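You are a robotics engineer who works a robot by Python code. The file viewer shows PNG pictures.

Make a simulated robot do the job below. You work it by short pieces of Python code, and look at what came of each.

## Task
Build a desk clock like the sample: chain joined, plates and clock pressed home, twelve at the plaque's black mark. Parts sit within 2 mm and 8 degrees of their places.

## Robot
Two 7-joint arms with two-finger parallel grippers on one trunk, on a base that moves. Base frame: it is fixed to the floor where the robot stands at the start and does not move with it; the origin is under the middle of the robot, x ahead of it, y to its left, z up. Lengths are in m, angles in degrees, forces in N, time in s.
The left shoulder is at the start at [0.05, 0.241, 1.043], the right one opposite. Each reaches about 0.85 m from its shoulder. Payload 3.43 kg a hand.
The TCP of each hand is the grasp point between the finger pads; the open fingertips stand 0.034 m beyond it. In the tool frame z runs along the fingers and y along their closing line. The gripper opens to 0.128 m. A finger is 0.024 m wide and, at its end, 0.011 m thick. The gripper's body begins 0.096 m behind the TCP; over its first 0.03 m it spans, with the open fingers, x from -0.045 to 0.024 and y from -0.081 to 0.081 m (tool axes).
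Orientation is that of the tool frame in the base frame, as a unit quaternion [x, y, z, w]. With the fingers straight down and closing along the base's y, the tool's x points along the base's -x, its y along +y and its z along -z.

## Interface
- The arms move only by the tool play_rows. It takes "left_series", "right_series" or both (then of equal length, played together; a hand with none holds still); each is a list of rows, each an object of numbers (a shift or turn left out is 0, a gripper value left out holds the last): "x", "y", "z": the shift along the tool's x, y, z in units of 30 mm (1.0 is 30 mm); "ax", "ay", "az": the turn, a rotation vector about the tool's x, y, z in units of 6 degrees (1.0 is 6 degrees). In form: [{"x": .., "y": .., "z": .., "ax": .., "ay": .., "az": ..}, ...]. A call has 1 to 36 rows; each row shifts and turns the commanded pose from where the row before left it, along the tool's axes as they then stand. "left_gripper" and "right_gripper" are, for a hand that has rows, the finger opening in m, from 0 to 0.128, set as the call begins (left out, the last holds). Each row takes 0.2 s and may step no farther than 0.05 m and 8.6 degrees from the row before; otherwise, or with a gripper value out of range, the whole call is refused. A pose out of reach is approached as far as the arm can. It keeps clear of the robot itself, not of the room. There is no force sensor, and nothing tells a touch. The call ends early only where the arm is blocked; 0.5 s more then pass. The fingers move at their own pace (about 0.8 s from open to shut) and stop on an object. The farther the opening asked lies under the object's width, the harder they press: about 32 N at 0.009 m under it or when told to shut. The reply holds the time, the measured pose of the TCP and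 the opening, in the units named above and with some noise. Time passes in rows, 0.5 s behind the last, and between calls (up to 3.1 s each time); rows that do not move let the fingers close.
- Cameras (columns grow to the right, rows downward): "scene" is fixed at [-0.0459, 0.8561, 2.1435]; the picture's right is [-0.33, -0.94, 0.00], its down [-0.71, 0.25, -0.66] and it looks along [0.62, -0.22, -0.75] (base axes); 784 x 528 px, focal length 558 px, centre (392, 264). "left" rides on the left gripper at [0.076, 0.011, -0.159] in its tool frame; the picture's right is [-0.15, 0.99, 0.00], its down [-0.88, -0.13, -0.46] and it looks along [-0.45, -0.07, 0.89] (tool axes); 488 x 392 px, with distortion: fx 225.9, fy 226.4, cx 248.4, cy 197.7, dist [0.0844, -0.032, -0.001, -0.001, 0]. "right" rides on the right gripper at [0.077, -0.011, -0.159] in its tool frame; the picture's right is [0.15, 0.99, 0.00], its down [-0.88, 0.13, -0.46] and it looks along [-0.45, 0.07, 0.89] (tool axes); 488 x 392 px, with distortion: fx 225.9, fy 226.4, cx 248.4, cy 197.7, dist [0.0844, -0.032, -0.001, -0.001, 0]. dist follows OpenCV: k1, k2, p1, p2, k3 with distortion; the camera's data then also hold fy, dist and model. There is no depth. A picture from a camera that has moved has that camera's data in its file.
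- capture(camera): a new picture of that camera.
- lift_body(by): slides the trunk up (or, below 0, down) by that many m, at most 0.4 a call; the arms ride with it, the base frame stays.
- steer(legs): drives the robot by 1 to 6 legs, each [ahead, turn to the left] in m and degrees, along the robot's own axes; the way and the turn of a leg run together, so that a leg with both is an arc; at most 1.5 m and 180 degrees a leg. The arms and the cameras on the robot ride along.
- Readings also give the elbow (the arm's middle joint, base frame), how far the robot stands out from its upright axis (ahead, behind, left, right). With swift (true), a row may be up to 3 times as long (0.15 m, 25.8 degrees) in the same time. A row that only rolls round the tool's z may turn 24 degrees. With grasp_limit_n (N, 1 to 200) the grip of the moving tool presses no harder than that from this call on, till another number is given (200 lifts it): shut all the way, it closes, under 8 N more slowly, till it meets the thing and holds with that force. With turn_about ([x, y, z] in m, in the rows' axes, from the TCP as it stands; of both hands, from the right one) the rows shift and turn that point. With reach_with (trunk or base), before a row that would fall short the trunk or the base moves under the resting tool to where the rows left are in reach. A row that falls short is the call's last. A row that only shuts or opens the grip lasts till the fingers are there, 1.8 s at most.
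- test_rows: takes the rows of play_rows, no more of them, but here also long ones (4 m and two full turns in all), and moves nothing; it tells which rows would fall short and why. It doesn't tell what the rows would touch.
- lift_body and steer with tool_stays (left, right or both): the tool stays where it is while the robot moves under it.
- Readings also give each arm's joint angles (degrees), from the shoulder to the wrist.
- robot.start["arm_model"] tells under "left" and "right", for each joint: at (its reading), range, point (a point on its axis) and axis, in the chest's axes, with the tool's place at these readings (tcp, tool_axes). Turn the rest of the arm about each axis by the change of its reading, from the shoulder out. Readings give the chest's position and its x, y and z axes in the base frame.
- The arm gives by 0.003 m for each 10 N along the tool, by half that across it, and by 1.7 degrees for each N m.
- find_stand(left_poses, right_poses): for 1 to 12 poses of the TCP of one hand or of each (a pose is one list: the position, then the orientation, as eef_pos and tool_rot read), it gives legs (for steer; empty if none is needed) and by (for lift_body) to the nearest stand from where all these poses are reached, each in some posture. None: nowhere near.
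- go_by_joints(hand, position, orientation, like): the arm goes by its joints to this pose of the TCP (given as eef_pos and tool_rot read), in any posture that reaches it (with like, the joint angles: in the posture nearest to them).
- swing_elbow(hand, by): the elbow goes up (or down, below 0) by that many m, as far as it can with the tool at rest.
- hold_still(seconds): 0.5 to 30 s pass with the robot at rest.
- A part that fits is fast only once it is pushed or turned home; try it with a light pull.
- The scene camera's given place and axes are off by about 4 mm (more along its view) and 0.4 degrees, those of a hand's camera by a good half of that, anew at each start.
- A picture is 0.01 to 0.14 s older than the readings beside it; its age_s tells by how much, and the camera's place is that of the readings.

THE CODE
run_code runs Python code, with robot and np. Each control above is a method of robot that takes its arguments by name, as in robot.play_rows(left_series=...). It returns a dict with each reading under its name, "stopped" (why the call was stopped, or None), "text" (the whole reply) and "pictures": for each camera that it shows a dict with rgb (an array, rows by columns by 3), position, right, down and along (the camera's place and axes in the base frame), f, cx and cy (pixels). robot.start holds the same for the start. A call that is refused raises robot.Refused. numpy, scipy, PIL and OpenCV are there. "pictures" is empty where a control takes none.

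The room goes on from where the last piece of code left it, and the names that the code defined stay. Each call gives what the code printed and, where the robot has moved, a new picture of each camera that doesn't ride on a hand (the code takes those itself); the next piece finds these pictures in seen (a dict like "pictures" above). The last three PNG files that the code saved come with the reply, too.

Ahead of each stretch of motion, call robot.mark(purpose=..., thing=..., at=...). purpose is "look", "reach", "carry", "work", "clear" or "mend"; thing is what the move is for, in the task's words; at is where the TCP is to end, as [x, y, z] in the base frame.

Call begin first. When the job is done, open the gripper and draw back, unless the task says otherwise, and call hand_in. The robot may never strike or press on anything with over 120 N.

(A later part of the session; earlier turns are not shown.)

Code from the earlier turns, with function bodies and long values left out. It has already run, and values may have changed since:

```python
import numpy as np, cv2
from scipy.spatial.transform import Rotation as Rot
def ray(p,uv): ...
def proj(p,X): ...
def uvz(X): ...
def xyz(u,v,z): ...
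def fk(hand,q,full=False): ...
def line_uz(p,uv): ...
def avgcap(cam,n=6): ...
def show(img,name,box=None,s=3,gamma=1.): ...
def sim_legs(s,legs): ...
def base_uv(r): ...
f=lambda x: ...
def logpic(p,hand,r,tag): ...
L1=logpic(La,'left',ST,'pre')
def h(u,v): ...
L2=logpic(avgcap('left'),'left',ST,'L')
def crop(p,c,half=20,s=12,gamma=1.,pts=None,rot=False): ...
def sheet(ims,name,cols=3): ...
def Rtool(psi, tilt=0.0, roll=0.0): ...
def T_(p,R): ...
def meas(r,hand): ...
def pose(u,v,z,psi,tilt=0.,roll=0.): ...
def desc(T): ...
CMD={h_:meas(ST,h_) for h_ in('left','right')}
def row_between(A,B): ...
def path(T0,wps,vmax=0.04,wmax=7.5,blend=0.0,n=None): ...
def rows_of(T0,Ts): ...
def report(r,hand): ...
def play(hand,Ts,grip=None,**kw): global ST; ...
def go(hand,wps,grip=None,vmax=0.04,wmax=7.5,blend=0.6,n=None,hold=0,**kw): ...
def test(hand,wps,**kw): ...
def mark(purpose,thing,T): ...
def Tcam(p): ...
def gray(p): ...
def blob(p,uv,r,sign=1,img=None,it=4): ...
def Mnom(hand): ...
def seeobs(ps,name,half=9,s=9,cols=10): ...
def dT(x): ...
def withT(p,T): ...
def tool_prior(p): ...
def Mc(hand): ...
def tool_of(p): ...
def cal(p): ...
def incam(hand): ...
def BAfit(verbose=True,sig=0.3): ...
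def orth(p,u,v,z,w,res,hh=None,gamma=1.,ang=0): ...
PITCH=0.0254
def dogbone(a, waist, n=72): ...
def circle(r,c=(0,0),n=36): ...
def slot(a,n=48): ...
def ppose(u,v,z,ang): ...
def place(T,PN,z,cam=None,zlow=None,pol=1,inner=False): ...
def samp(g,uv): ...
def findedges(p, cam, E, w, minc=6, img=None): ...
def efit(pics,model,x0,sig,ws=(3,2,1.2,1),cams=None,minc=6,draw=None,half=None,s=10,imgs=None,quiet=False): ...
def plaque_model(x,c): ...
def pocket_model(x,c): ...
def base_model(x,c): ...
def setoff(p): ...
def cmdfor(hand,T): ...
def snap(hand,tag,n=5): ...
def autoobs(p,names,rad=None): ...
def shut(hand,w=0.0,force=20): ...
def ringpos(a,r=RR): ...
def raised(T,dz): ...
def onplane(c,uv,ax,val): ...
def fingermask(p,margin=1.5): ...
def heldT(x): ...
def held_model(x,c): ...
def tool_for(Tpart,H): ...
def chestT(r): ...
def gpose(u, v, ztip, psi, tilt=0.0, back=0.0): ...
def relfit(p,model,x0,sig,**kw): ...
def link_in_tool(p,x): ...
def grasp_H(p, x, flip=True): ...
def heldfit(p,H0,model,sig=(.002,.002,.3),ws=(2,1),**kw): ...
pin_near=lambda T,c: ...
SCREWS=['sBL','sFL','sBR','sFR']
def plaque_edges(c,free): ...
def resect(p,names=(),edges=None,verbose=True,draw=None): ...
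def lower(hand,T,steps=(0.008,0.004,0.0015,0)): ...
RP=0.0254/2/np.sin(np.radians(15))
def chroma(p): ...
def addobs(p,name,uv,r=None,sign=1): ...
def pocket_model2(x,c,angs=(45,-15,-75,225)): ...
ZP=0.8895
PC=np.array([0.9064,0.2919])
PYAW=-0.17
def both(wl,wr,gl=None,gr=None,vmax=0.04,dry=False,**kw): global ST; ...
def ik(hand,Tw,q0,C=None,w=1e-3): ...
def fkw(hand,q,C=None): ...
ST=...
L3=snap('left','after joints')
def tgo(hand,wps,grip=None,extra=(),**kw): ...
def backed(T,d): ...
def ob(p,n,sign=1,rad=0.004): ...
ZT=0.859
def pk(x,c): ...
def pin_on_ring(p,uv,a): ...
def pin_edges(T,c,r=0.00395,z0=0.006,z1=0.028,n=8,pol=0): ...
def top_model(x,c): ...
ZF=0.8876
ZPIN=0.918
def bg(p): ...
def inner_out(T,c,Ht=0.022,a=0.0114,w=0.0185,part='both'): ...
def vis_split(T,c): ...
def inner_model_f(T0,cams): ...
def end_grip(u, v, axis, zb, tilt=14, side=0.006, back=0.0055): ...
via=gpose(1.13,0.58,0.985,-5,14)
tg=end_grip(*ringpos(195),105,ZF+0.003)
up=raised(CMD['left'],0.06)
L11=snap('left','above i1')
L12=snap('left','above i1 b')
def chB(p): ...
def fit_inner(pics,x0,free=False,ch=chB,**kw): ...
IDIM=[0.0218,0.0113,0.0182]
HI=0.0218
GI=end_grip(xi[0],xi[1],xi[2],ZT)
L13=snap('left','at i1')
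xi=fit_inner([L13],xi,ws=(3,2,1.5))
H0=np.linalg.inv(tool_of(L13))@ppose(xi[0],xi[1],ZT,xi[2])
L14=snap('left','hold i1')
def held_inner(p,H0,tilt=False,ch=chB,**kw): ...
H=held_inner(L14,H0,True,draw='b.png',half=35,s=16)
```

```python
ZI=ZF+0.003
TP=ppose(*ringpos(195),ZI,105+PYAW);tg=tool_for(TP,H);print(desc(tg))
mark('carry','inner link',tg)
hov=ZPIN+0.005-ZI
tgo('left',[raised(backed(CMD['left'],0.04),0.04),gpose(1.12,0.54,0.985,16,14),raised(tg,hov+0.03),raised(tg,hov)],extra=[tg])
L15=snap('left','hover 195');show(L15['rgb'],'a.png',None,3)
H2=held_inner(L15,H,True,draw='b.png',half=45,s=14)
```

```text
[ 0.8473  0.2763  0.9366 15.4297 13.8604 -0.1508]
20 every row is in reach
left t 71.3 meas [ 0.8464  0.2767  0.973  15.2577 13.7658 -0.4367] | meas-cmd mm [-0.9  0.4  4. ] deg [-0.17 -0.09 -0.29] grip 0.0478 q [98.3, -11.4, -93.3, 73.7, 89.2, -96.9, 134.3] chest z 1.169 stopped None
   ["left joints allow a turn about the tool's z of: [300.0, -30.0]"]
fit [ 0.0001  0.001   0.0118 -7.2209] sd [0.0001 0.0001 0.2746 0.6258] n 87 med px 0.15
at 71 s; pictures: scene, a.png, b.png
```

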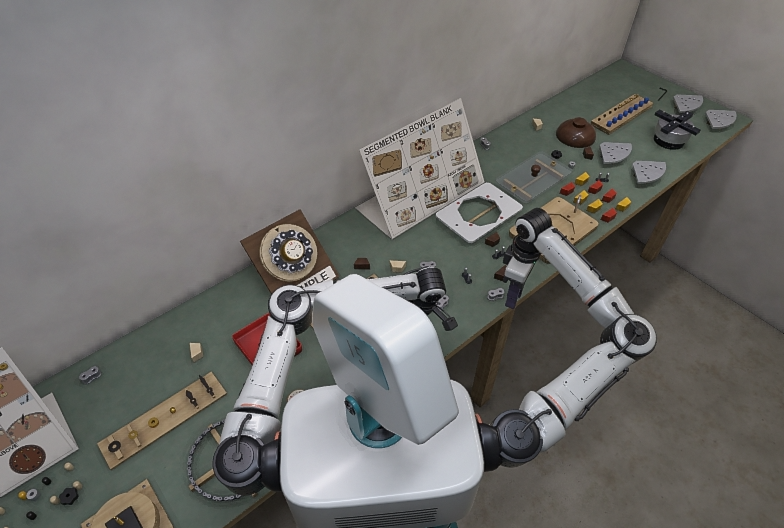

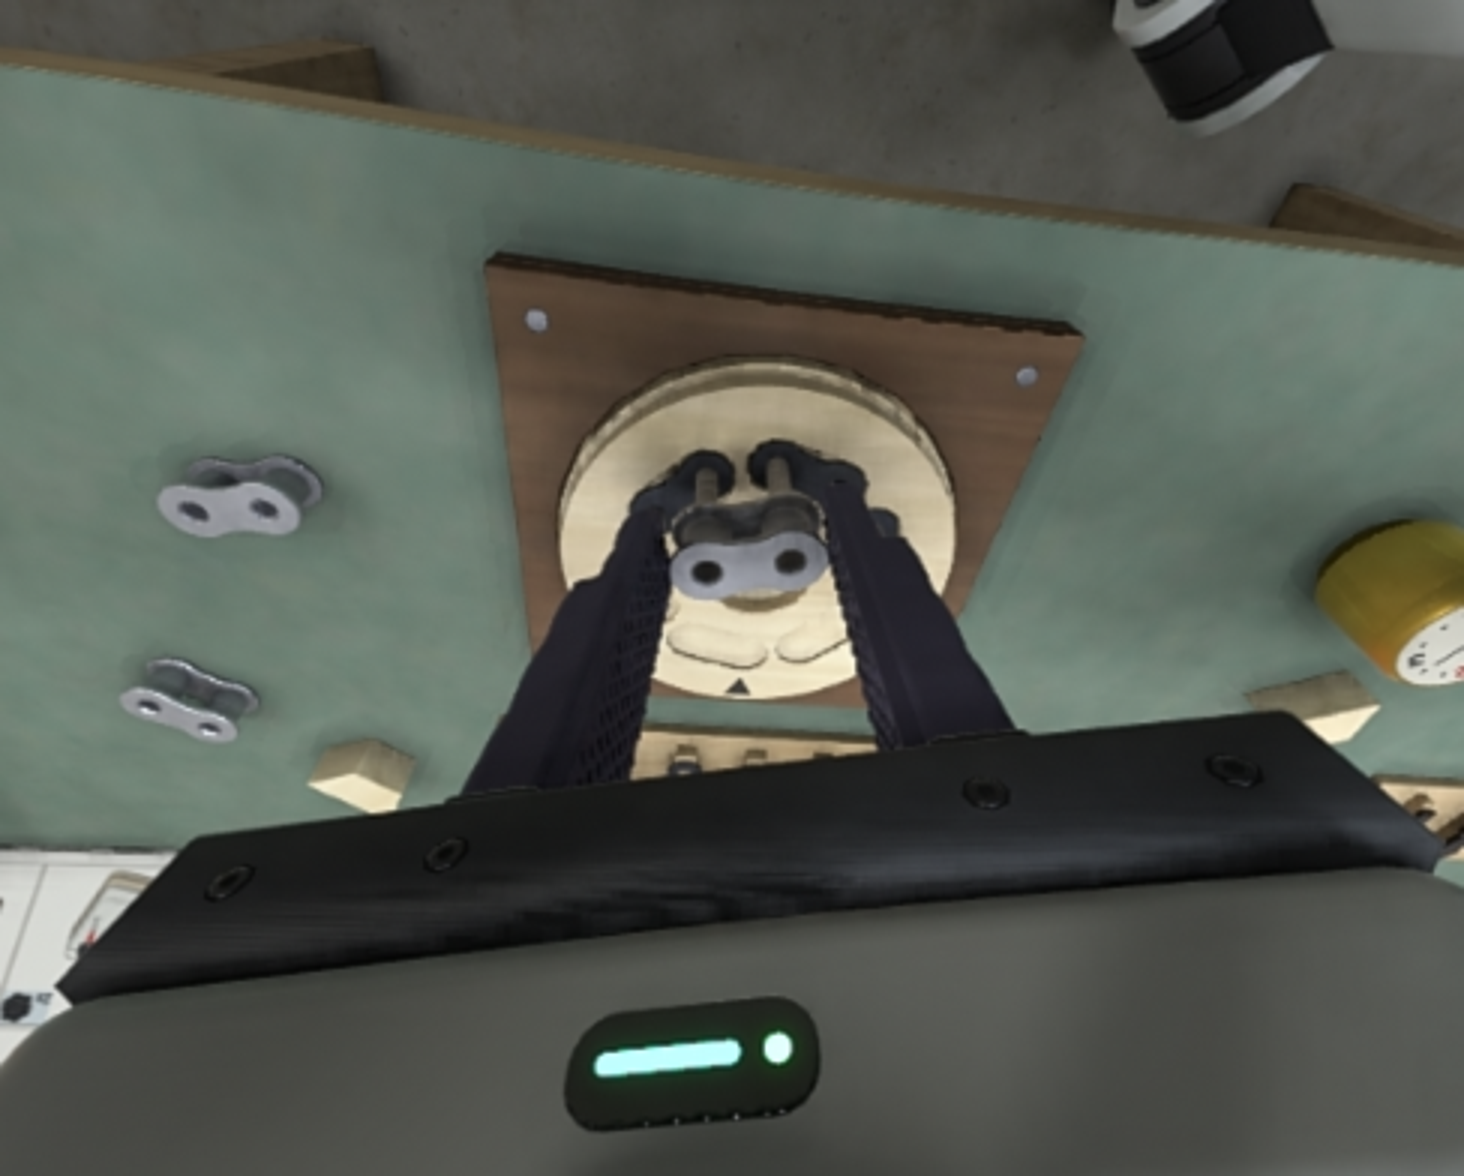

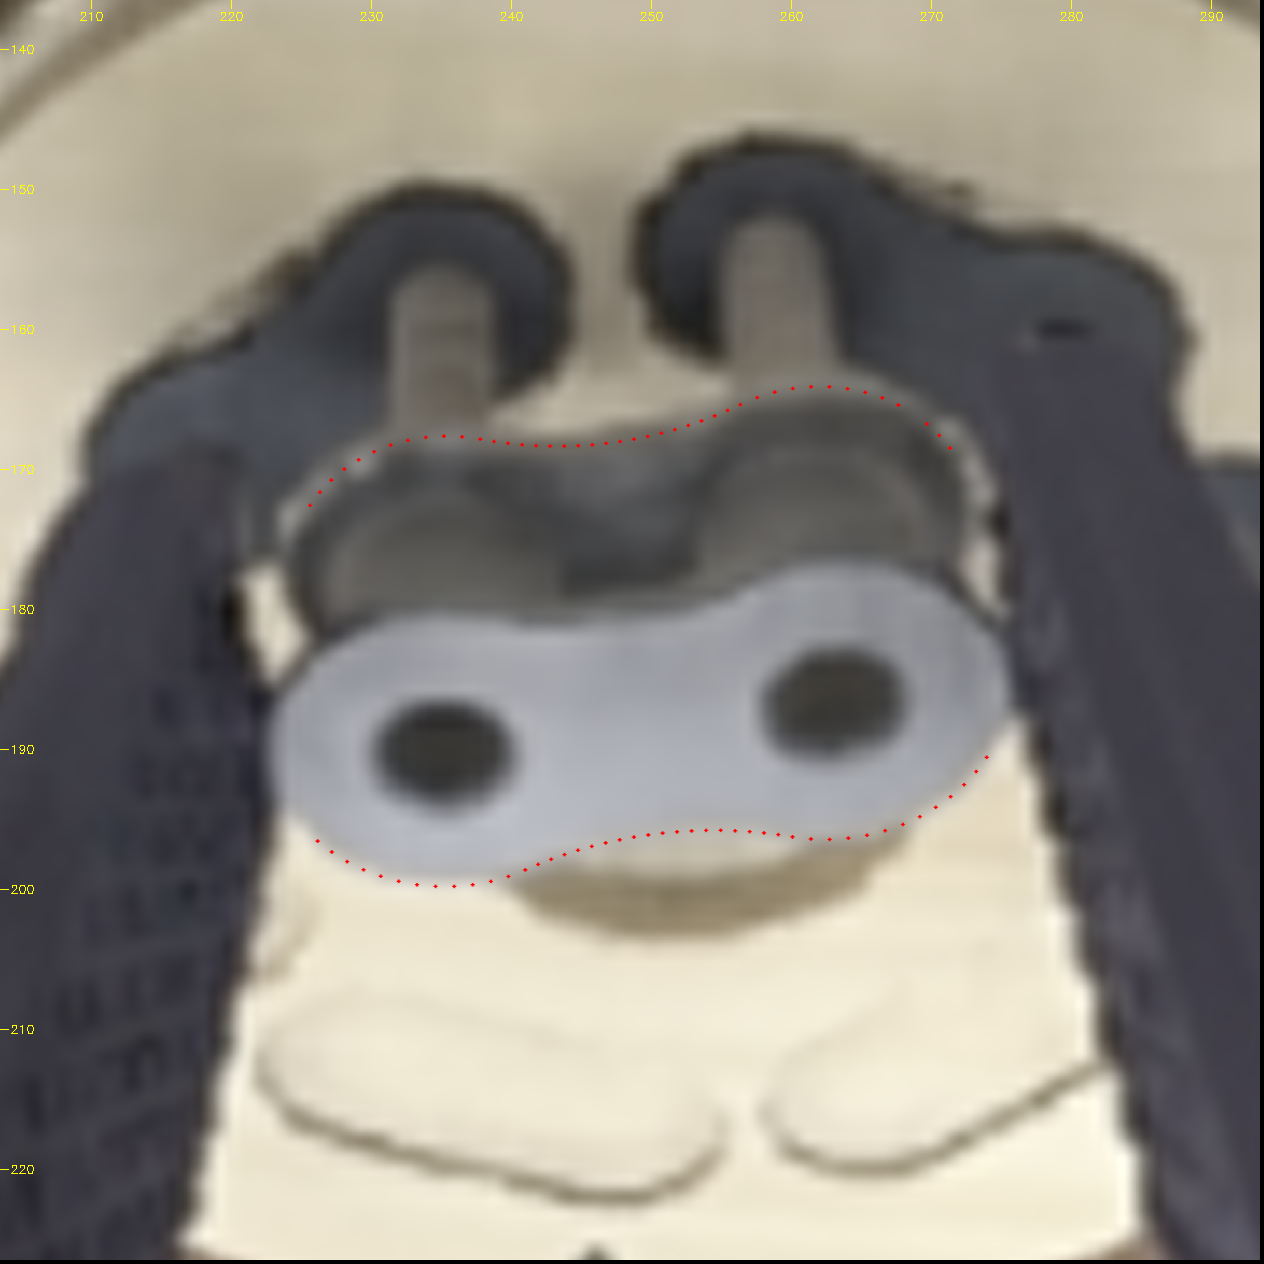

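```python
print(desc(L15['tool0']),uvz(L15['tcp']),desc(L15['cmd']))
def plaque_edges(c,free,rng=None):
    T=ppose(*PC,ZP,0);out=[place(T,circle(0.0790,n=120),0,pol=-1)]
    if 'hole' in free: out.append(place(T,circle(0.0237,n=60),0,pol=1))
    for a in free:
        if a!='hole': out.append(place(ppose(*ringpos(a),ZP-.0005,a+90+PYAW),slot(0.0106),0,pol=2))
    return np.vstack(out)
resect(L15,['sFL','sFR'],lambda c:plaque_edges(c,[45,-15]),draw='a.png');setoff(L15)
c=cal(L15)
def pin_model(x,c,z1=0.012):
    T=ppose(x[0],x[1],ZI,0);E=pin_edges(T,c,x[2],0.001,z1,8,-1)
    P_,N_=circle(x[2],n=24);B=place(T,(P_,N_),0,pol=-1);return np.vstack([E,B[PSEL]])
for a in (180,210):
    T=ppose(*ringpos(a,RP),ZI,0);B=place(T,circle(.004,n=24),0);d=c['position']-T[:3,3];d[2]=0;d/=np.linalg.norm(d);PSEL=B[:,6:9]@d>0.2
    x=efit([L15],pin_model,[*ringpos(a,RP),0.004],[.002,.002,.0005],ws=(1.5,1),minc=3);print(a,(x[:2]-ringpos(a,RP))*1000)
for p in (L14,L15): print([blob(p,uv,4.5,-1) for uv in((235,190),(263,186.5))])
T=tool_of(L15)@H;print(uvz(T[:3,3]),ringpos(195),uvz((T@[0.0127,0,0,1])[:3]),ringpos(180,RP))
```

```text
[ 0.8466  0.2777  0.9722 15.2936 13.7079 -0.3946] [0.8464 0.2767 0.973 ] [ 0.8473  0.2763  0.969  15.4297 13.8604 -0.1508]
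resect [ 0.8 -0.2  0.2  0.  -0.4  0.4] pts ['sFL', 'sFR'] [ 0.1  0.2 -0.1  0.4] edges 154 med 0.25
off [-1.36  0.57  3.39] [-0.26  0.06 -0.22]
fit [0.8573 0.2922 0.0039] sd [0.0002 0.0001 0.0001] n 27 med px 0.05
180 [-0.0456  0.0995]
fit [0.8642 0.2671 0.0039] sd [0.0002 0.0001 0.0001] n 26 med px 0.06
210 [ 0.337  -0.3577]
[array([235.2035, 189.9205]), array([263.0866, 186.3349])]
[array([235.1601, 190.2493]), array([263.1532, 186.6505])]
[0.8592 0.2801 0.9264] [0.8606 0.2798] [0.856  0.2924 0.9263] [0.8573 0.292 ]
at 71 s; pictures: a.png
```

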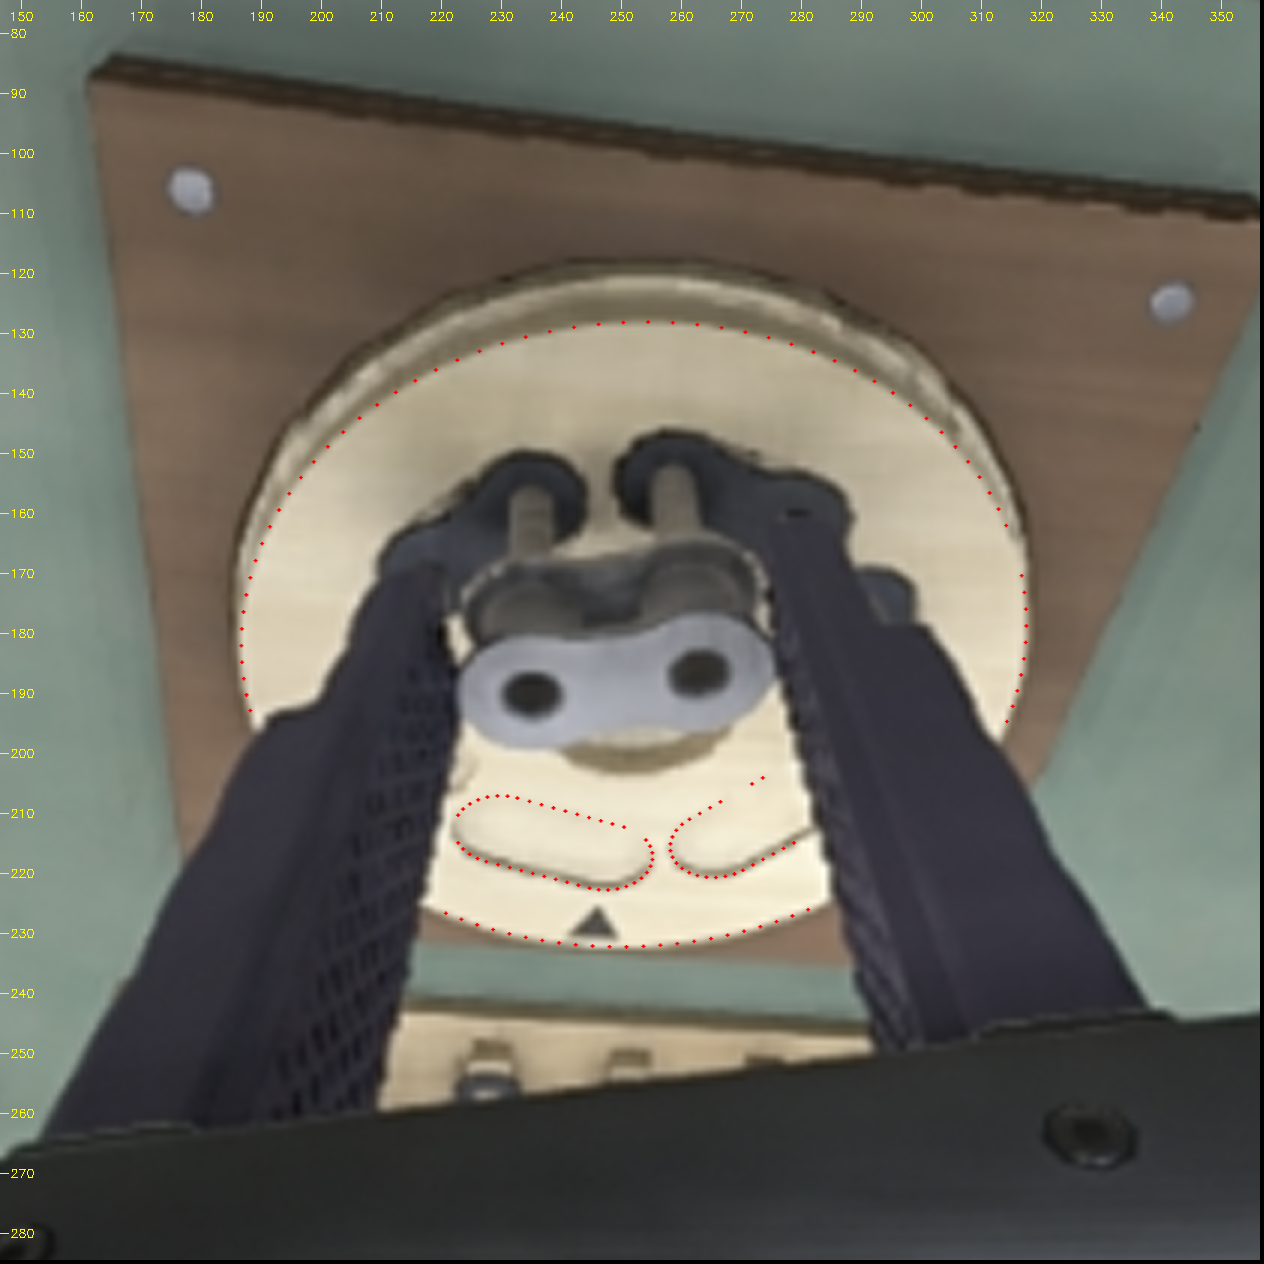

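```python
TP=ppose(0.86075,0.27965,ZI,105.3)
Hm=H@T_([0,0.0002,0],np.eye(3))
tg=tool_for(TP,Hm);C=cmdfor('left',tg);e0=ZPIN-ZI
play('left',[raised(C,e0+d) for d in (0.005,0.002,0.0,-0.002,-0.004,-0.006)])
L16=snap('left','engage 195');resect(L16,['sFL','sFR'],lambda c:plaque_edges(c,[45,-15]))
print(uvz((tool_of(L16)@Hm)[:3,3]),[blob(L16,uv,4.5,-1) for uv in((235,190),(263,186.5))])
sheet([crop(p,(248,178),(40,35),10,.7) for p in (L15,L16)],'b.png',2)
```

```text
left t 72.8 meas [ 0.8478  0.2774  0.9565 15.7162 13.5801 -0.3093] | meas-cmd mm [-1.3  1.8  1.9] deg [-0.35 -0.41 -0.4 ] grip 0.0478 q [96.7, -11.4, -94.4, 73.6, 88.0, -95.8, 134.8] chest z 1.169 stopped None
   ["left joints allow a turn about the tool's z of: [300.0, -40.0]"]
resect [ 0.2 -0.8 -0.5  0.2 -0.9  0.9] pts ['sFL', 'sFR'] [ 0.1  0.3 -0.   0.4] edges 158 med 0.30
[0.861  0.2797 0.9109] [array([235.0426, 190.3456]), array([263.1787, 186.5978])]
at 73 s; pictures: scene, b.png
```

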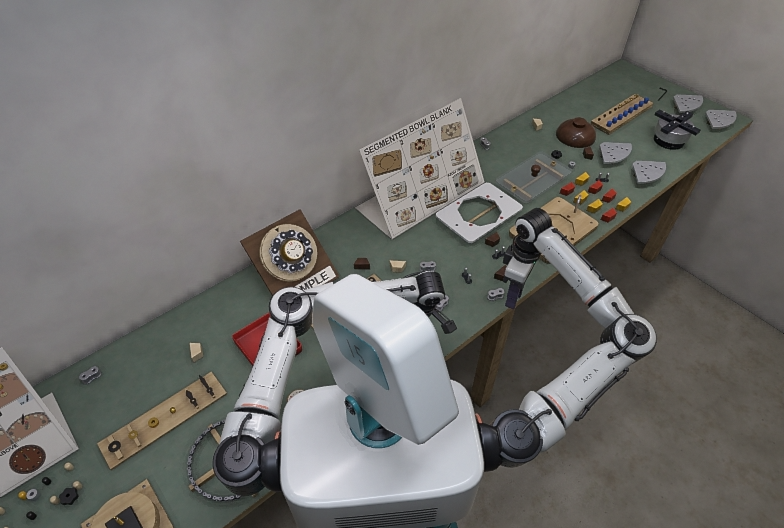

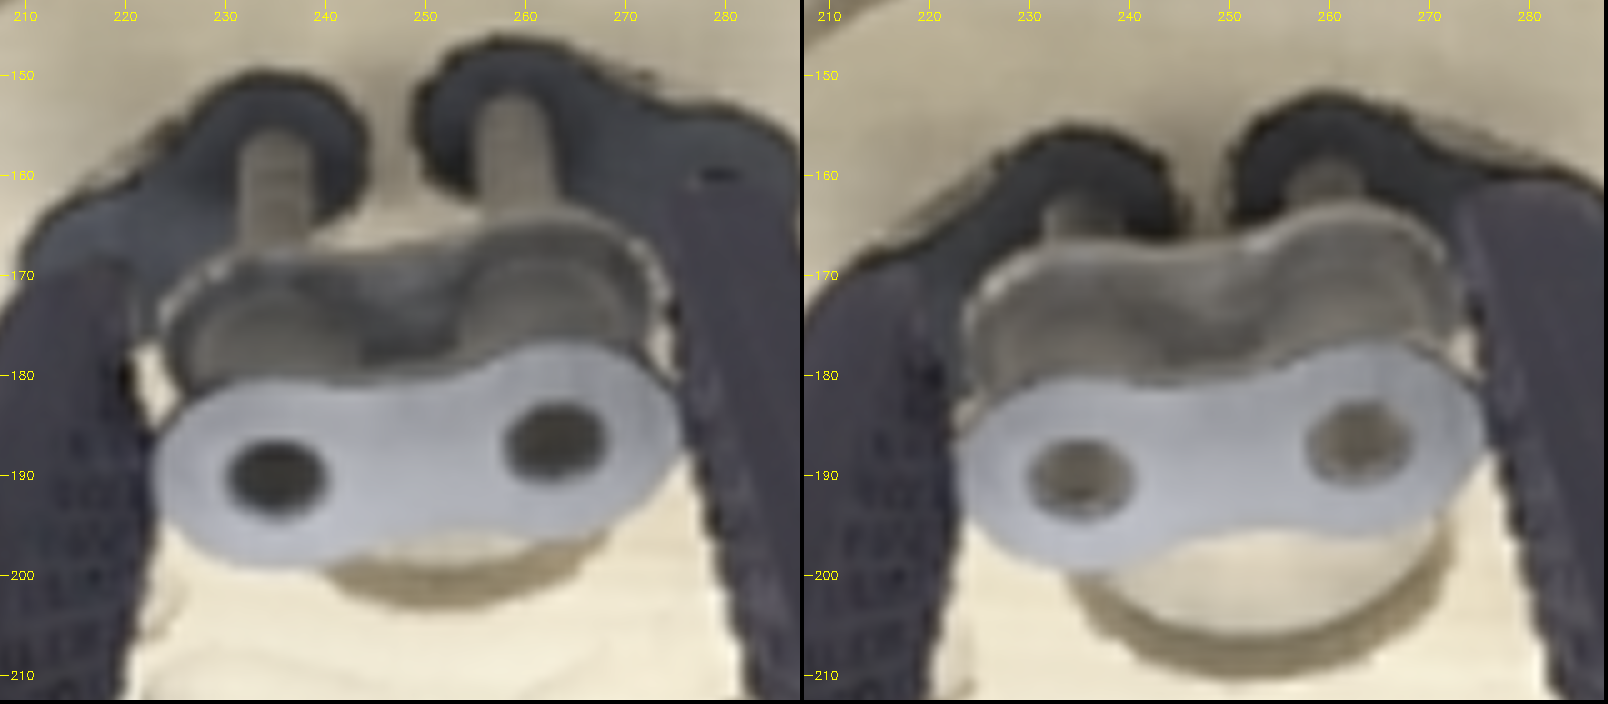

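```python
dz=0.9109-ZI
C=CMD['left'].copy();play('left',[raised(C,-dz*f) for f in (0.25,0.55,0.8,0.95,1.0)])
L17=snap('left','seat 195');resect(L17,['sFL','sFR'],lambda c:plaque_edges(c,[45,-15]));print(uvz((tool_of(L17)@Hm)[:3,3]))
mark('clear','inner link',raised(CMD['left'],0.05))
shut('left',0.056)
L18=snap('left','released 195')
sheet([crop(p,(248,182),(45,40),9,.7) for p in (L17,L18)],'b.png',2)
```

```text
left t 74.0 meas [ 0.8477  0.2757  0.937  15.7162 13.5801 -0.3093] | meas-cmd mm [-1.4  0.1  2.7] deg [-0.35 -0.41 -0.4 ] grip 0.0478 q [94.7, -11.5, -95.8, 73.6, 86.4, -94.3, 135.2] chest z 1.169 stopped None
   ["left joints allow a turn about the tool's z of: [300.0, -40.0]"]
resect [ 0.1 -0.7 -0.1  0.2 -1.   0.4] pts ['sFL', 'sFR'] [ 0.   0.3 -0.   0.5] edges 153 med 0.28
[0.8609 0.2795 0.8912]
left t 74.8 meas [ 0.8477  0.2753  0.9352 15.8426 13.7687 -0.1424] | meas-cmd mm [-1.4 -0.3  0.9] deg [-0.22 -0.22 -0.23] grip 0.0557 q [94.5, -11.8, -95.9, 73.0, 86.5, -94.5, 135.1] chest z 1.169 stopped None
   ["left joints allow a turn about the tool's z of: [300.0, -40.0]"]
at 75 s; pictures: scene, b.png
```

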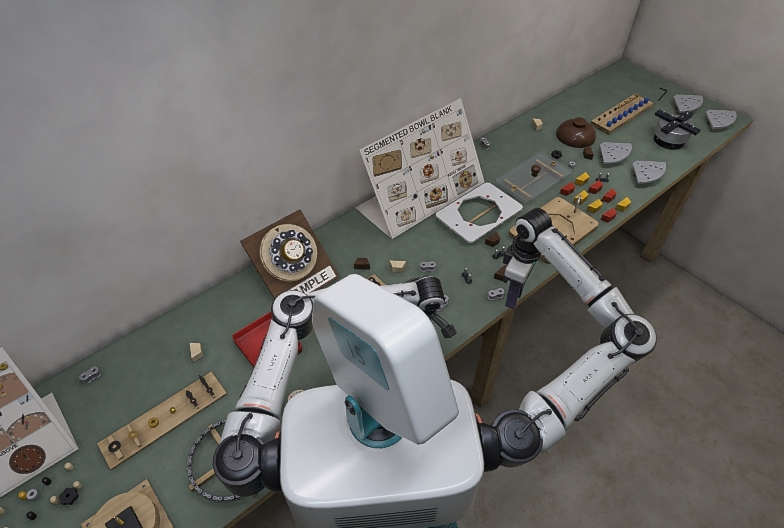

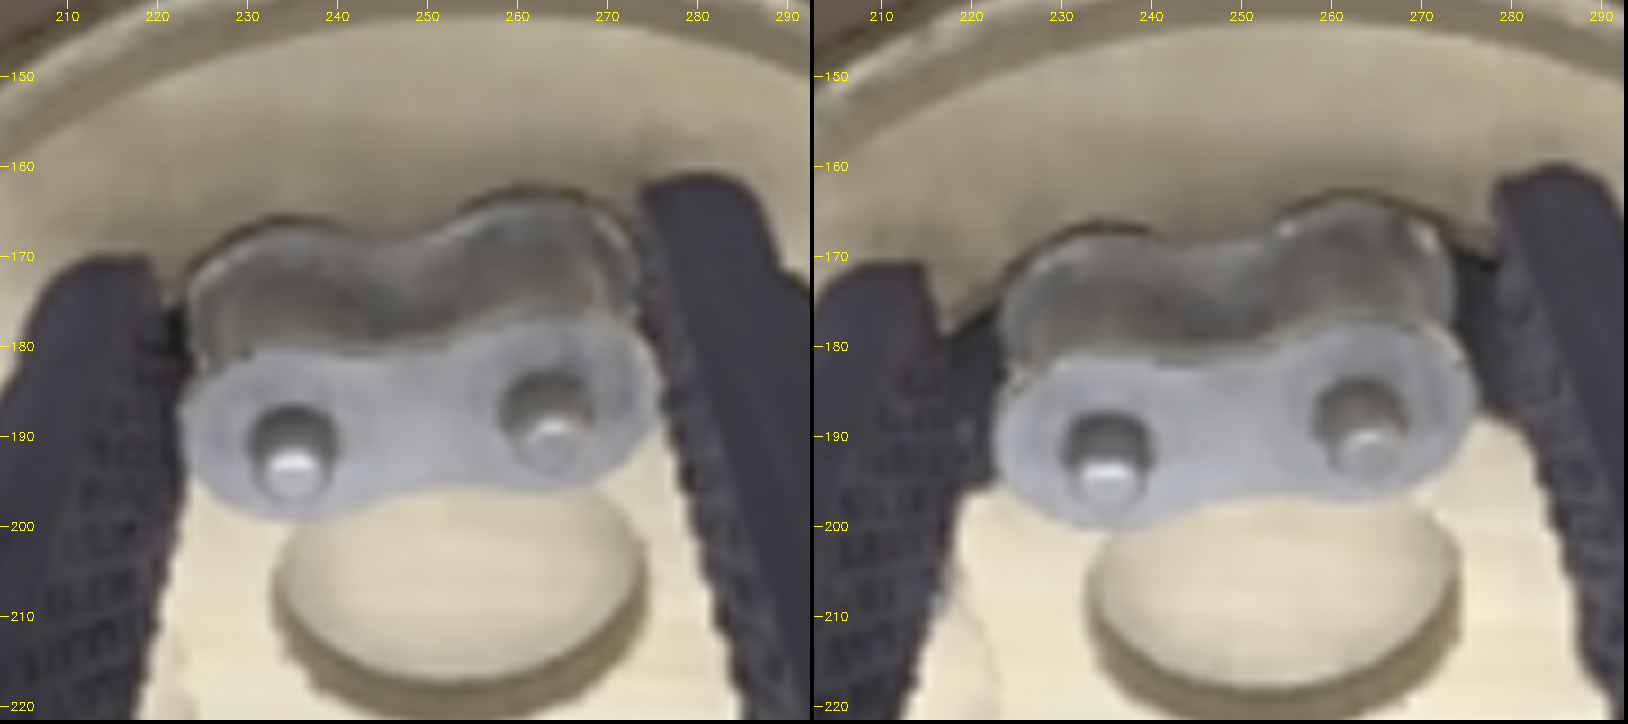

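```python
c=incam('left');k=3
print(onplane(c,[h(1290,712),h(1443,845),h(195,838),h(56,986)],0,0.024)*1000)
k=2.5
def plane_from(p,a,b):
    c=cal(p);n=np.cross(ray(c,h(*a))[0],ray(c,h(*b))[0]);return n/np.linalg.norm(n),c['position']
pl=[plane_from(L3,(1058,153),(1218,527)),plane_from(L2,(918,24),(1215,135)),plane_from(L1,(900,239),(1215,462))]
for z_ in (0.87,0.95,1.0,1.05,1.1):
    A=np.array([n[:2] for n,o in pl]);b=np.array([n@o-n[2]*z_ for n,o in pl]);s=np.linalg.lstsq(A,b,rcond=None)[0];print(z_,uvz(np.r_[s,z_]),np.round(A@s-b,4))
GI=end_grip(1.3226,0.939,91.9,ZT)
for P_ in ([0.024,.081,-.096],[-.045,.081,-.126]): print(uvz((GI@np.r_[P_,1])[:3]))
q,e_=ik('left',GI,np.array([66,70,-56,57,65,-82,32.]));print(q,uvz(fkw('left',q)[1]))
```

```text
[[  24.       62.4058  -97.0889]
 [  24.       62.1675 -115.0011]
 [  24.      -61.3478  -96.8242]
 [  24.      -61.3428 -114.7954]]
0.87 [1.1497 1.0311 0.87  ] [ 0.0008 -0.0011  0.0003]
0.95 [1.198  1.0311 0.95  ] [ 0.0004 -0.0005  0.0001]
1.0 [1.2282 1.031  1.    ] [ 0.0001 -0.0002  0.    ]
1.05 [1.2585 1.031  1.05  ] [-0.0001  0.0002 -0.    ]
1.1 [1.2887 1.031  1.1   ] [-0.0004  0.0005 -0.0001]
[1.2607 1.018  0.9927]
[1.3204 1.02   1.0385]
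[ 58.5039  78.6425 -55.5115  57.1447  79.8309 -76.1067  13.8048] [[0.6878 0.7181 1.169 ]
 [0.7246 0.7709 1.169 ]
 [0.7893 0.8369 1.1595]
 [0.9549 0.977  1.1383]
 [1.053  0.9773 1.1354]
 [1.2528 0.9367 1.1344]
 [1.2661 0.9371 1.081 ]]
at 75 s; pictures: none, as the robot has not moved
```

```python
mark('reach','inner link',GI)
up=raised(CMD['left'],0.055)
via=gpose(1.17,0.80,0.975,5,14)
wp=[up,gpose(0.97,0.47,0.98,12,14),via,backed(GI,0.075),backed(GI,0.02)]
tgo('left',wp,extra=[GI],vmax=0.045)
L19=snap('left','above i2');show(L19['rgb'],'a.png',None,2)
xi=fit_inner([L19],[1.3226,0.939,91.9],ws=(4,3,2,1.5),draw='b.png',half=35,s=14);setoff(L19)
```

```text
23 every row is in reach
left t 79.6 meas [ 1.3037  0.9376  0.9236  1.9688 13.7027 -0.1233] | meas-cmd mm [-1.3 -0.9 -1.2] deg [ 0.07 -0.3  -0.12] grip 0.0557 q [93.2, 81.5, -97.5, 59.2, 89.3, -73.2, 14.9] chest z 1.1688 stopped None
   ["left joints allow a turn about the tool's z of: [180.0, -150.0]"]
fit [ 1.3223  0.9379 91.3839  0.0218  0.0114  0.0183] sd [0.     0.0001 0.2325 0.     0.     0.0001] n 100 med px 0.12
off [-0.69 -0.59 -1.17] [-0.13  0.37  0.03]
at 80 s; pictures: scene, a.png, b.png
```

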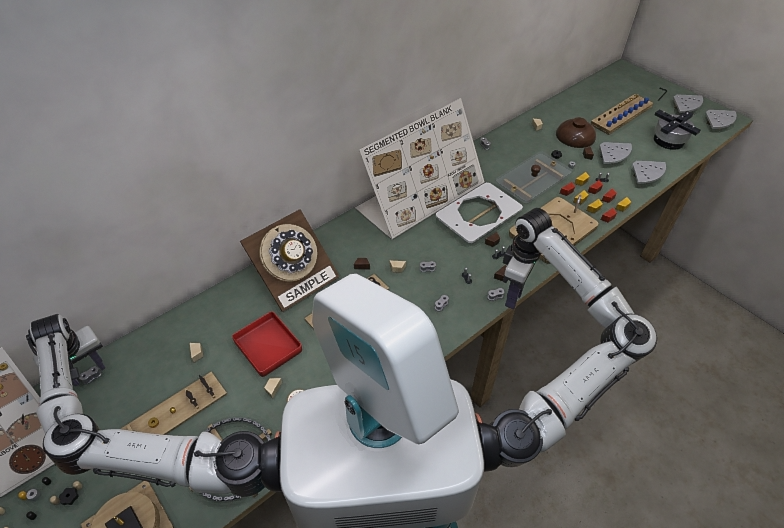

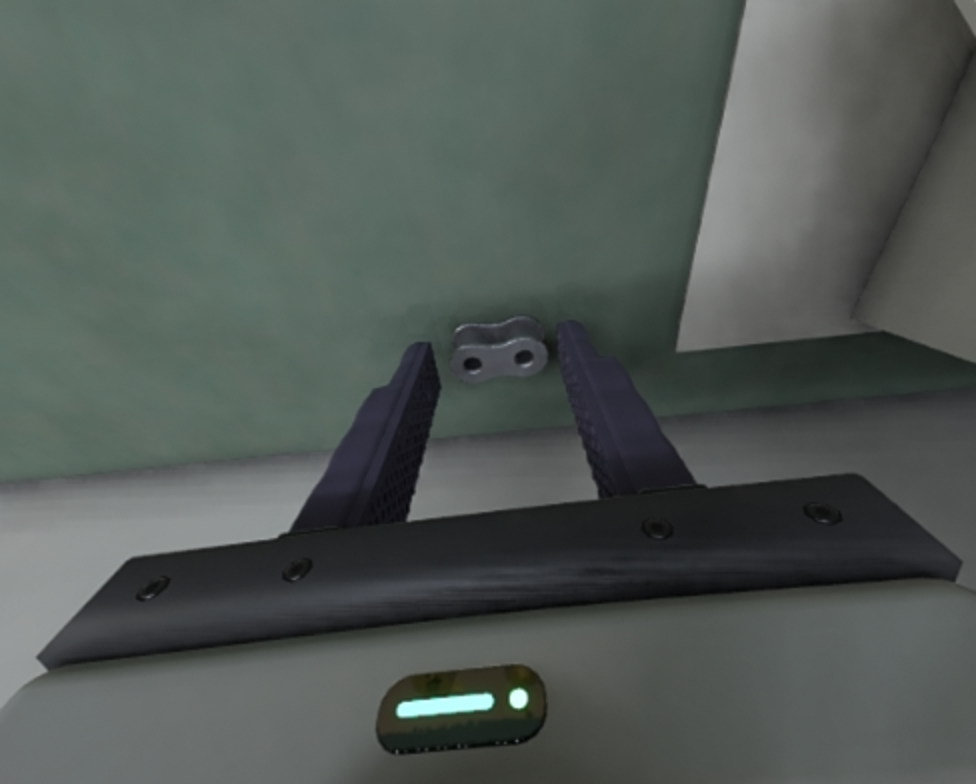

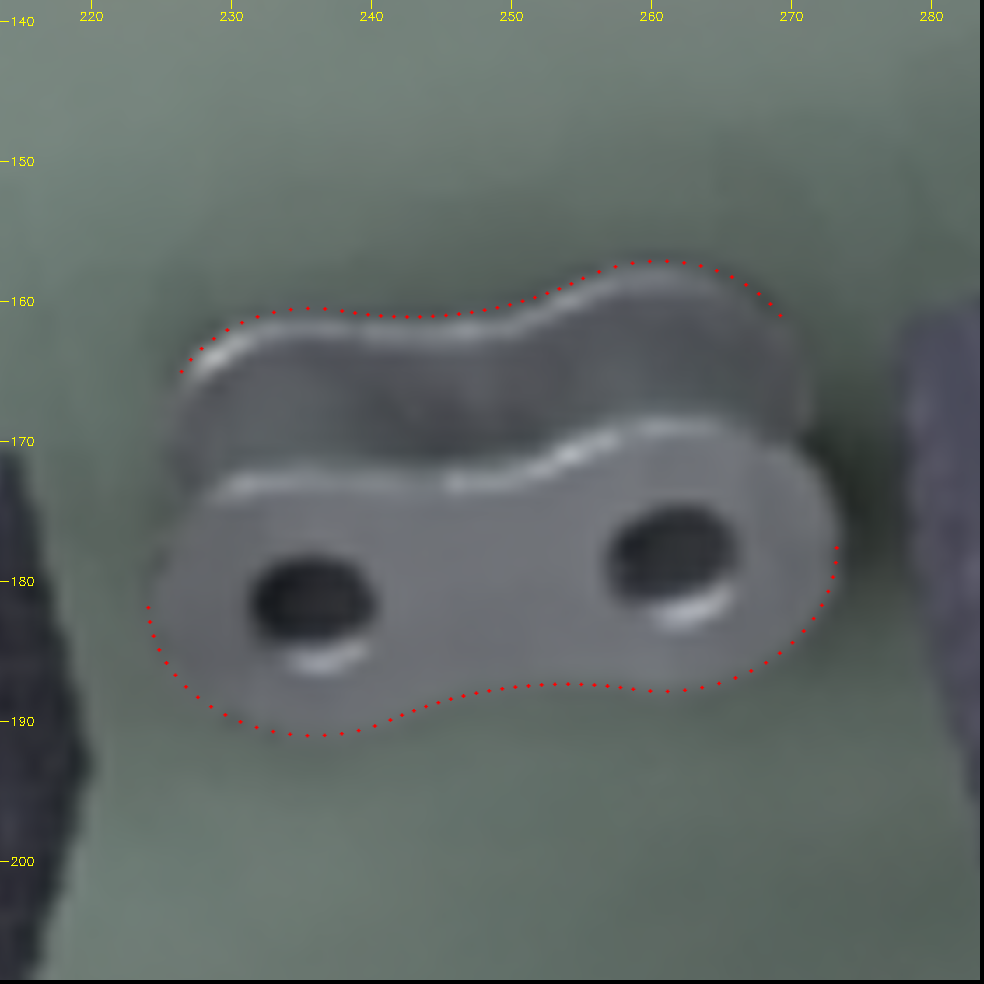

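```python
GI=end_grip(xi[0],xi[1],xi[2],ZT,back=0.005)
go('left',cmdfor('left',GI),n=3)
L20=snap('left','at i2');xi=fit_inner([L20],xi,ws=(3,2,1.5))
H0=np.linalg.inv(tool_of(L20))@ppose(xi[0],xi[1],ZT,xi[2]);print((H0@[0,0,HI-0.0016,1])[:3]*1000)
shut('left',force=15)
L21=snap('left','hold i2');H=held_inner(L21,H0,False)
def holes(p,H):
    c=incam(p['hand']);return np.array([blob(p,proj(c,(H@[s*PITCH/2,0,HI-.001,1])[:3])[0],4.5,-1) for s in(-1,1)])
h0=holes(L21,H);print(h0)
assert 0.045<ST['left_grip_width']<0.05
TP=ppose(*ringpos(135),ZI,45+PYAW);tg=tool_for(TP,H);print(desc(tg))
mark('carry','inner link',tg)
hov=ZPIN+0.005-ZI
tgo('left',[raised(backed(CMD['left'],0.04),0.035),gpose(1.18,0.82,0.975,-5,14),gpose(0.96,0.47,0.99,-35,14),raised(tg,hov+0.025),raised(tg,hov)],extra=[tg],vmax=0.045)
L22=snap('left','hover 135');show(L22['rgb'],'a.png',(130,60,380,260),5);print(holes(L22,H))
```

```text
left t 80.7 meas [ 1.3103  0.937   0.9063  1.4524 14.1025  0.21  ] | meas-cmd mm [ 0.2 -1.1 -0.8] deg [ 0.13 -0.27  0.09] grip 0.0557 q [90.4, 80.0, -98.2, 57.1, 90.7, -69.8, 13.8] chest z 1.1688 stopped None
   ["left joints allow a turn about the tool's z of: [180.0, -150.0]"]
fit [ 1.3225  0.9387 91.6957  0.0218  0.0114  0.0182] sd [0.     0.0001 0.2163 0.     0.     0.0001] n 100 med px 0.11
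[-5.1093  0.2392 29.0762]
left t 81.7 meas [ 1.3103  0.9373  0.9061  1.4524 14.1025  0.21  ] | meas-cmd mm [ 0.2 -0.9 -1. ] deg [ 0.13 -0.27  0.09] grip 0.048 q [90.3, 80.1, -98.2, 57.2, 90.7, -69.8, 13.8] chest z 1.1688 stopped None
   ["left joints allow a turn about the tool's z of: [180.0, -150.0]"]
fit [-0.0002 -0.0002 -0.2559  0.    ] sd [0.0001 0.     0.2429 0.001 ] n 87 med px 0.14
[[234.6948 188.1306]
 [262.602  183.9505]]
[  0.8643   0.3341   0.9378 -45.2773  14.0458   0.2614]
22 every row is in reach
left t 86.4 meas [  0.8637   0.3341   0.9717 -45.1445  13.9711   0.0142] | meas-cmd mm [-0.5 -0.   1.5] deg [ 0.13 -0.07 -0.25] grip 0.048 q [99.0, 9.6, -93.2, 103.5, 84.3, -84.8, 84.2] chest z 1.1693 stopped None
   ["left joints allow a turn about the tool's z of: [250.0, -90.0]"]
[[234.7938 188.2912]
 [262.7998 184.3134]]
at 86 s; pictures: scene, a.png
```

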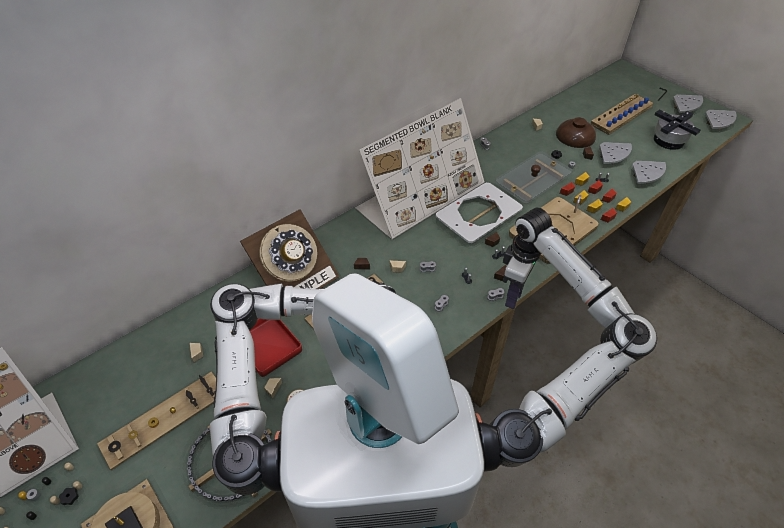

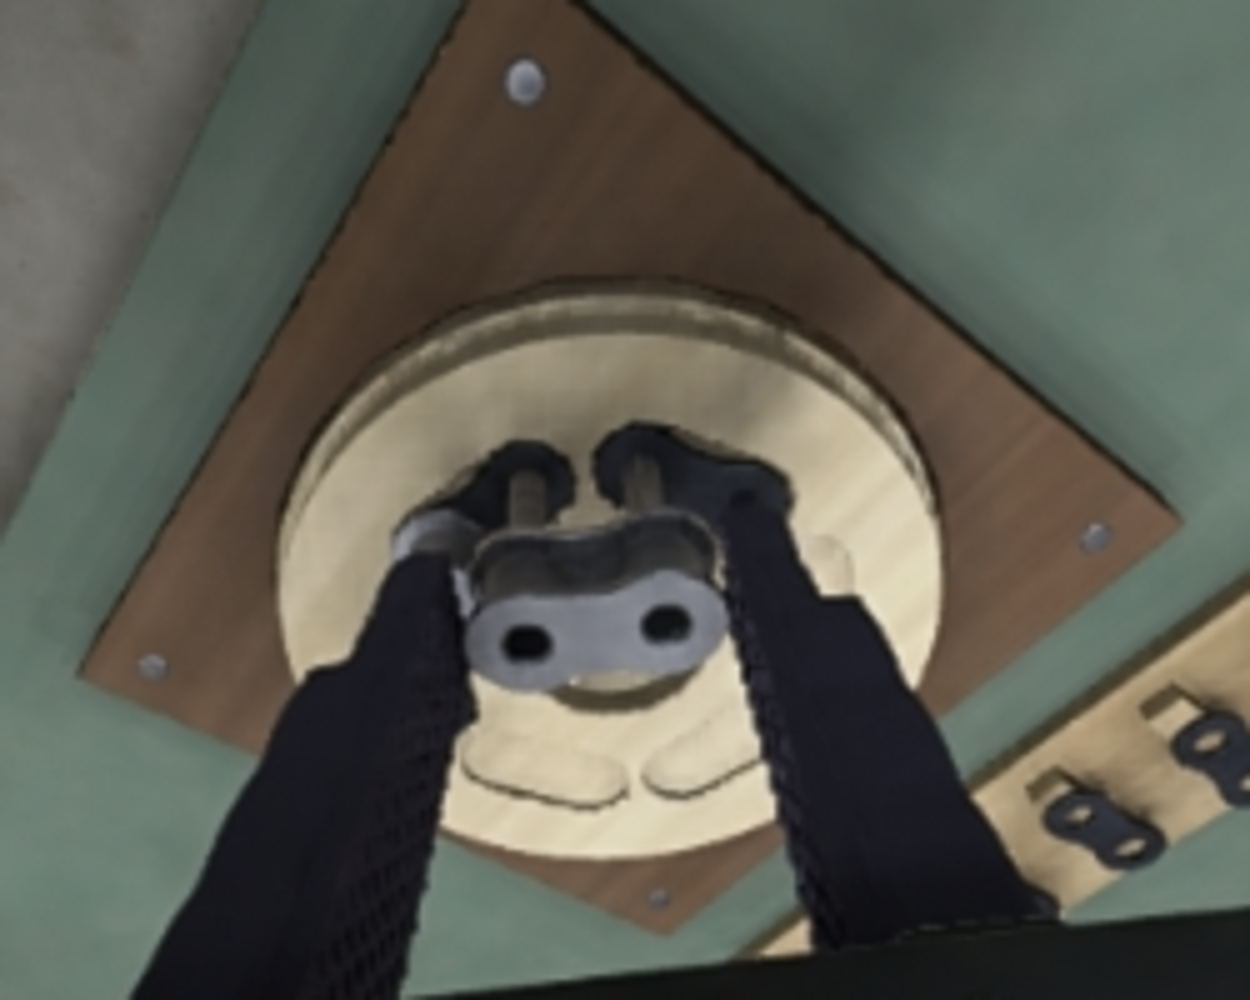

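```python
def fit_pin(p,a,zb=None,z1=0.012):
    zb=ZI if zb is None else zb;c=cal(p)
    T=ppose(*ringpos(a,RP),zb,0);B=place(T,circle(.004,n=24),0);d=c['position']-T[:3,3];d[2]=0;d/=np.linalg.norm(d);sel=B[:,6:9]@d>0.2
    def m(x,c):
        T=ppose(x[0],x[1],zb,0);return np.vstack([pin_edges(T,c,x[2],0.001,z1,8,-1),place(T,circle(x[2],n=24),0,pol=-1)[sel]])
    x=efit([p],m,[*ringpos(a,RP),0.0039],[.001,.001,.0003],ws=(1.5,1),minc=2);print('pin',a,np.round((x[:2]-ringpos(a,RP))*1000,2));return x[:2]
def link_target(pa,pb,z,ref):
    d=pb-pa;ang=np.degrees(np.arctan2(d[1],d[0]));ang=ref+((ang-ref+90)%180-90);return ppose(*(pa+pb)/2,z,ang),ang
ED=lambda c:plaque_edges(c,[-75,-15])
resect(L22,SCREWS,ED);setoff(L22)
pa,pb=fit_pin(L22,150),fit_pin(L22,120)
TP,ang=link_target(pa,pb,ZI,45);print(ang)
Hm=H@T_([0,0.0001,0],np.eye(3));print(uvz((tool_of(L22)@Hm)[:3,3]),uvz(TP[:3,3]))
```

```text
resect [ 1.3  1.  -0.6 -0.  -1.3 -0.5] pts ['sBL', 'sFL', 'sBR', 'sFR'] [-0.3  0.6 -0.3  0.4 -0.   0.3 -0.   0.6] edges 151 med 0.27
off [-0.07  0.97  1.81] [-0.18  0.11  0.11]
fit [0.8639 0.3167 0.0039] sd [0.0001 0.0001 0.0001] n 26 med px 0.02
pin 150 [-0.05  0.1 ]
fit [0.882  0.3336 0.004 ] sd [0.0002 0.0002 0.0001] n 25 med px 0.11
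pin 120 [ 0.03 -0.87]
43.10133213100656
[0.8728 0.3264 0.9248] [0.873  0.3251 0.8906]
at 86 s; pictures: none, as the robot has not moved
```

```python
c=cal(L22);pts=[]
for a in(150,120):
    T=ppose(*ringpos(a,RP),ZI,0);pts+= [pin_edges(T,c,.00395,0.001,0.014,8)[:,:3],place(T,circle(.00395,n=24),0)[:,:3]]
sheet([crop(L22,(247,160),(28,16),28,.45,proj(c,np.vstack(pts)))],'b.png',1)
```

```text
at 86 s; pictures: b.png
```

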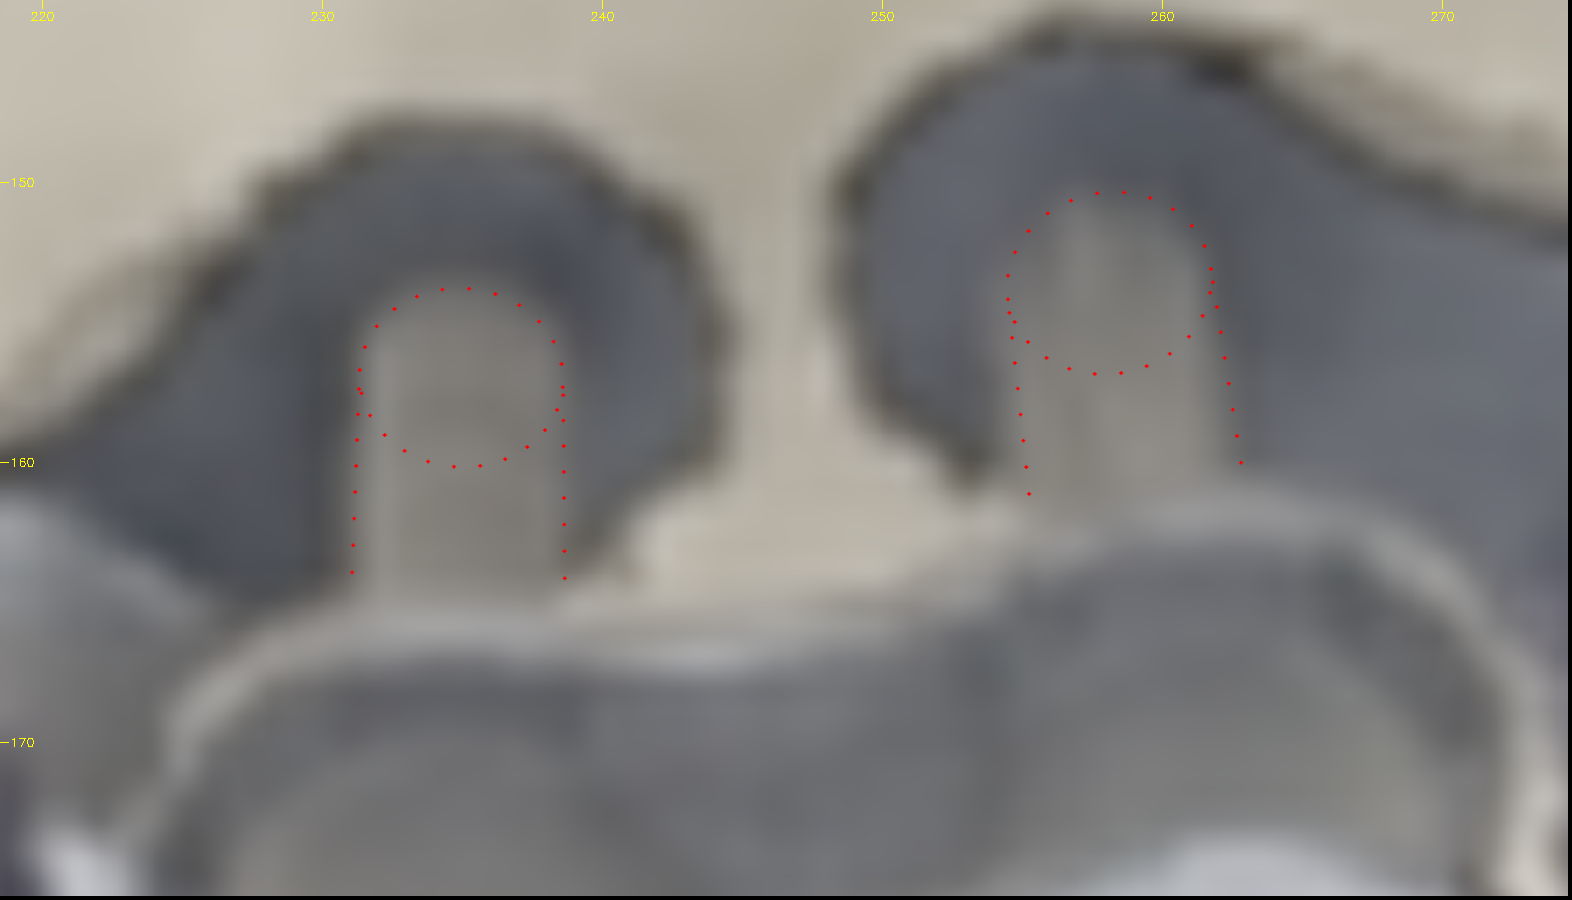

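```python
pb=ringpos(120,RP)+[0,-0.0003];TP,ang=link_target(pa,pb,ZI,45)
def thread(hand,TP,Hm,names,ED,stop=0.0,tag=''):
    C=cmdfor(hand,tool_for(TP,Hm));zb=uvz(TP[:3,3])[2];e0=ZPIN-zb
    play(hand,[raised(C,e0+d) for d in (0.004,0.0015,-0.001,-0.0035,-0.006)])
    p=snap(hand,'engage '+tag);resect(p,names,ED);X=uvz((tool_of(p)@Hm)[:3,3]);print('part at',X,'target',uvz(TP[:3,3]),holes(p,Hm))
    return p,X
p,X=thread('left',TP,Hm,SCREWS,ED,tag='135')
ims=[crop(p,(248,180),(45,40),9,.6)]
if X[2]<ZPIN-0.0045:
    dz=X[2]-(ZI+0.0078);C=CMD['left'].copy();play('left',[raised(C,-dz*f) for f in (0.35,0.7,0.92,1.0)])
    L23=snap('left','seat 135');resect(L23,SCREWS,ED);print(uvz((tool_of(L23)@Hm)[:3,3]),holes(L23,Hm));ims.append(crop(L23,(248,180),(45,40),9,.6))
sheet(ims,'b.png',2)
```

```text
left t 87.7 meas [  0.8642   0.3329   0.9593 -46.0996  13.9362   0.2438] | meas-cmd mm [-0.4 -0.1  1.9] deg [ 0.07 -0.06 -0.22] grip 0.048 q [97.8, 9.5, -94.2, 103.6, 82.8, -83.7, 83.6] chest z 1.1692 stopped None
   ["left joints allow a turn about the tool's z of: [250.0, -90.0]"]
resect [ 1.8  0.7  1.5  0.  -0.  -0.3] pts ['sBL', 'sFL', 'sBR', 'sFR'] [-0.3  0.5 -0.3  0.5 -0.1  0.3  0.   0.5] edges 151 med 0.27
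part at [0.8724 0.3257 0.9122] target [0.873  0.3254 0.8906] [[234.748  188.5721]
 [262.8696 184.4111]]
left t 88.7 meas [  0.8631   0.3337   0.9454 -46.1108  13.9742   0.1326] | meas-cmd mm [-1.5  0.6  1.8] deg [ 0.06 -0.02 -0.33] grip 0.048 q [96.5, 9.5, -95.3, 103.8, 81.2, -82.8, 84.0] chest z 1.1692 stopped None
   ["left joints allow a turn about the tool's z of: [250.0, -90.0]"]
resect [ 0.8  0.7  0.6  0.3 -0.5  0.1] pts ['sBL', 'sFL', 'sFR'] [-0.3  0.8  0.   0.6 -0.1  0.5] edges 155 med 0.31
[0.8723 0.3258 0.8988] [[234.6572 189.5364]
 [263.4419 185.4787]]
at 89 s; pictures: scene, b.png
```

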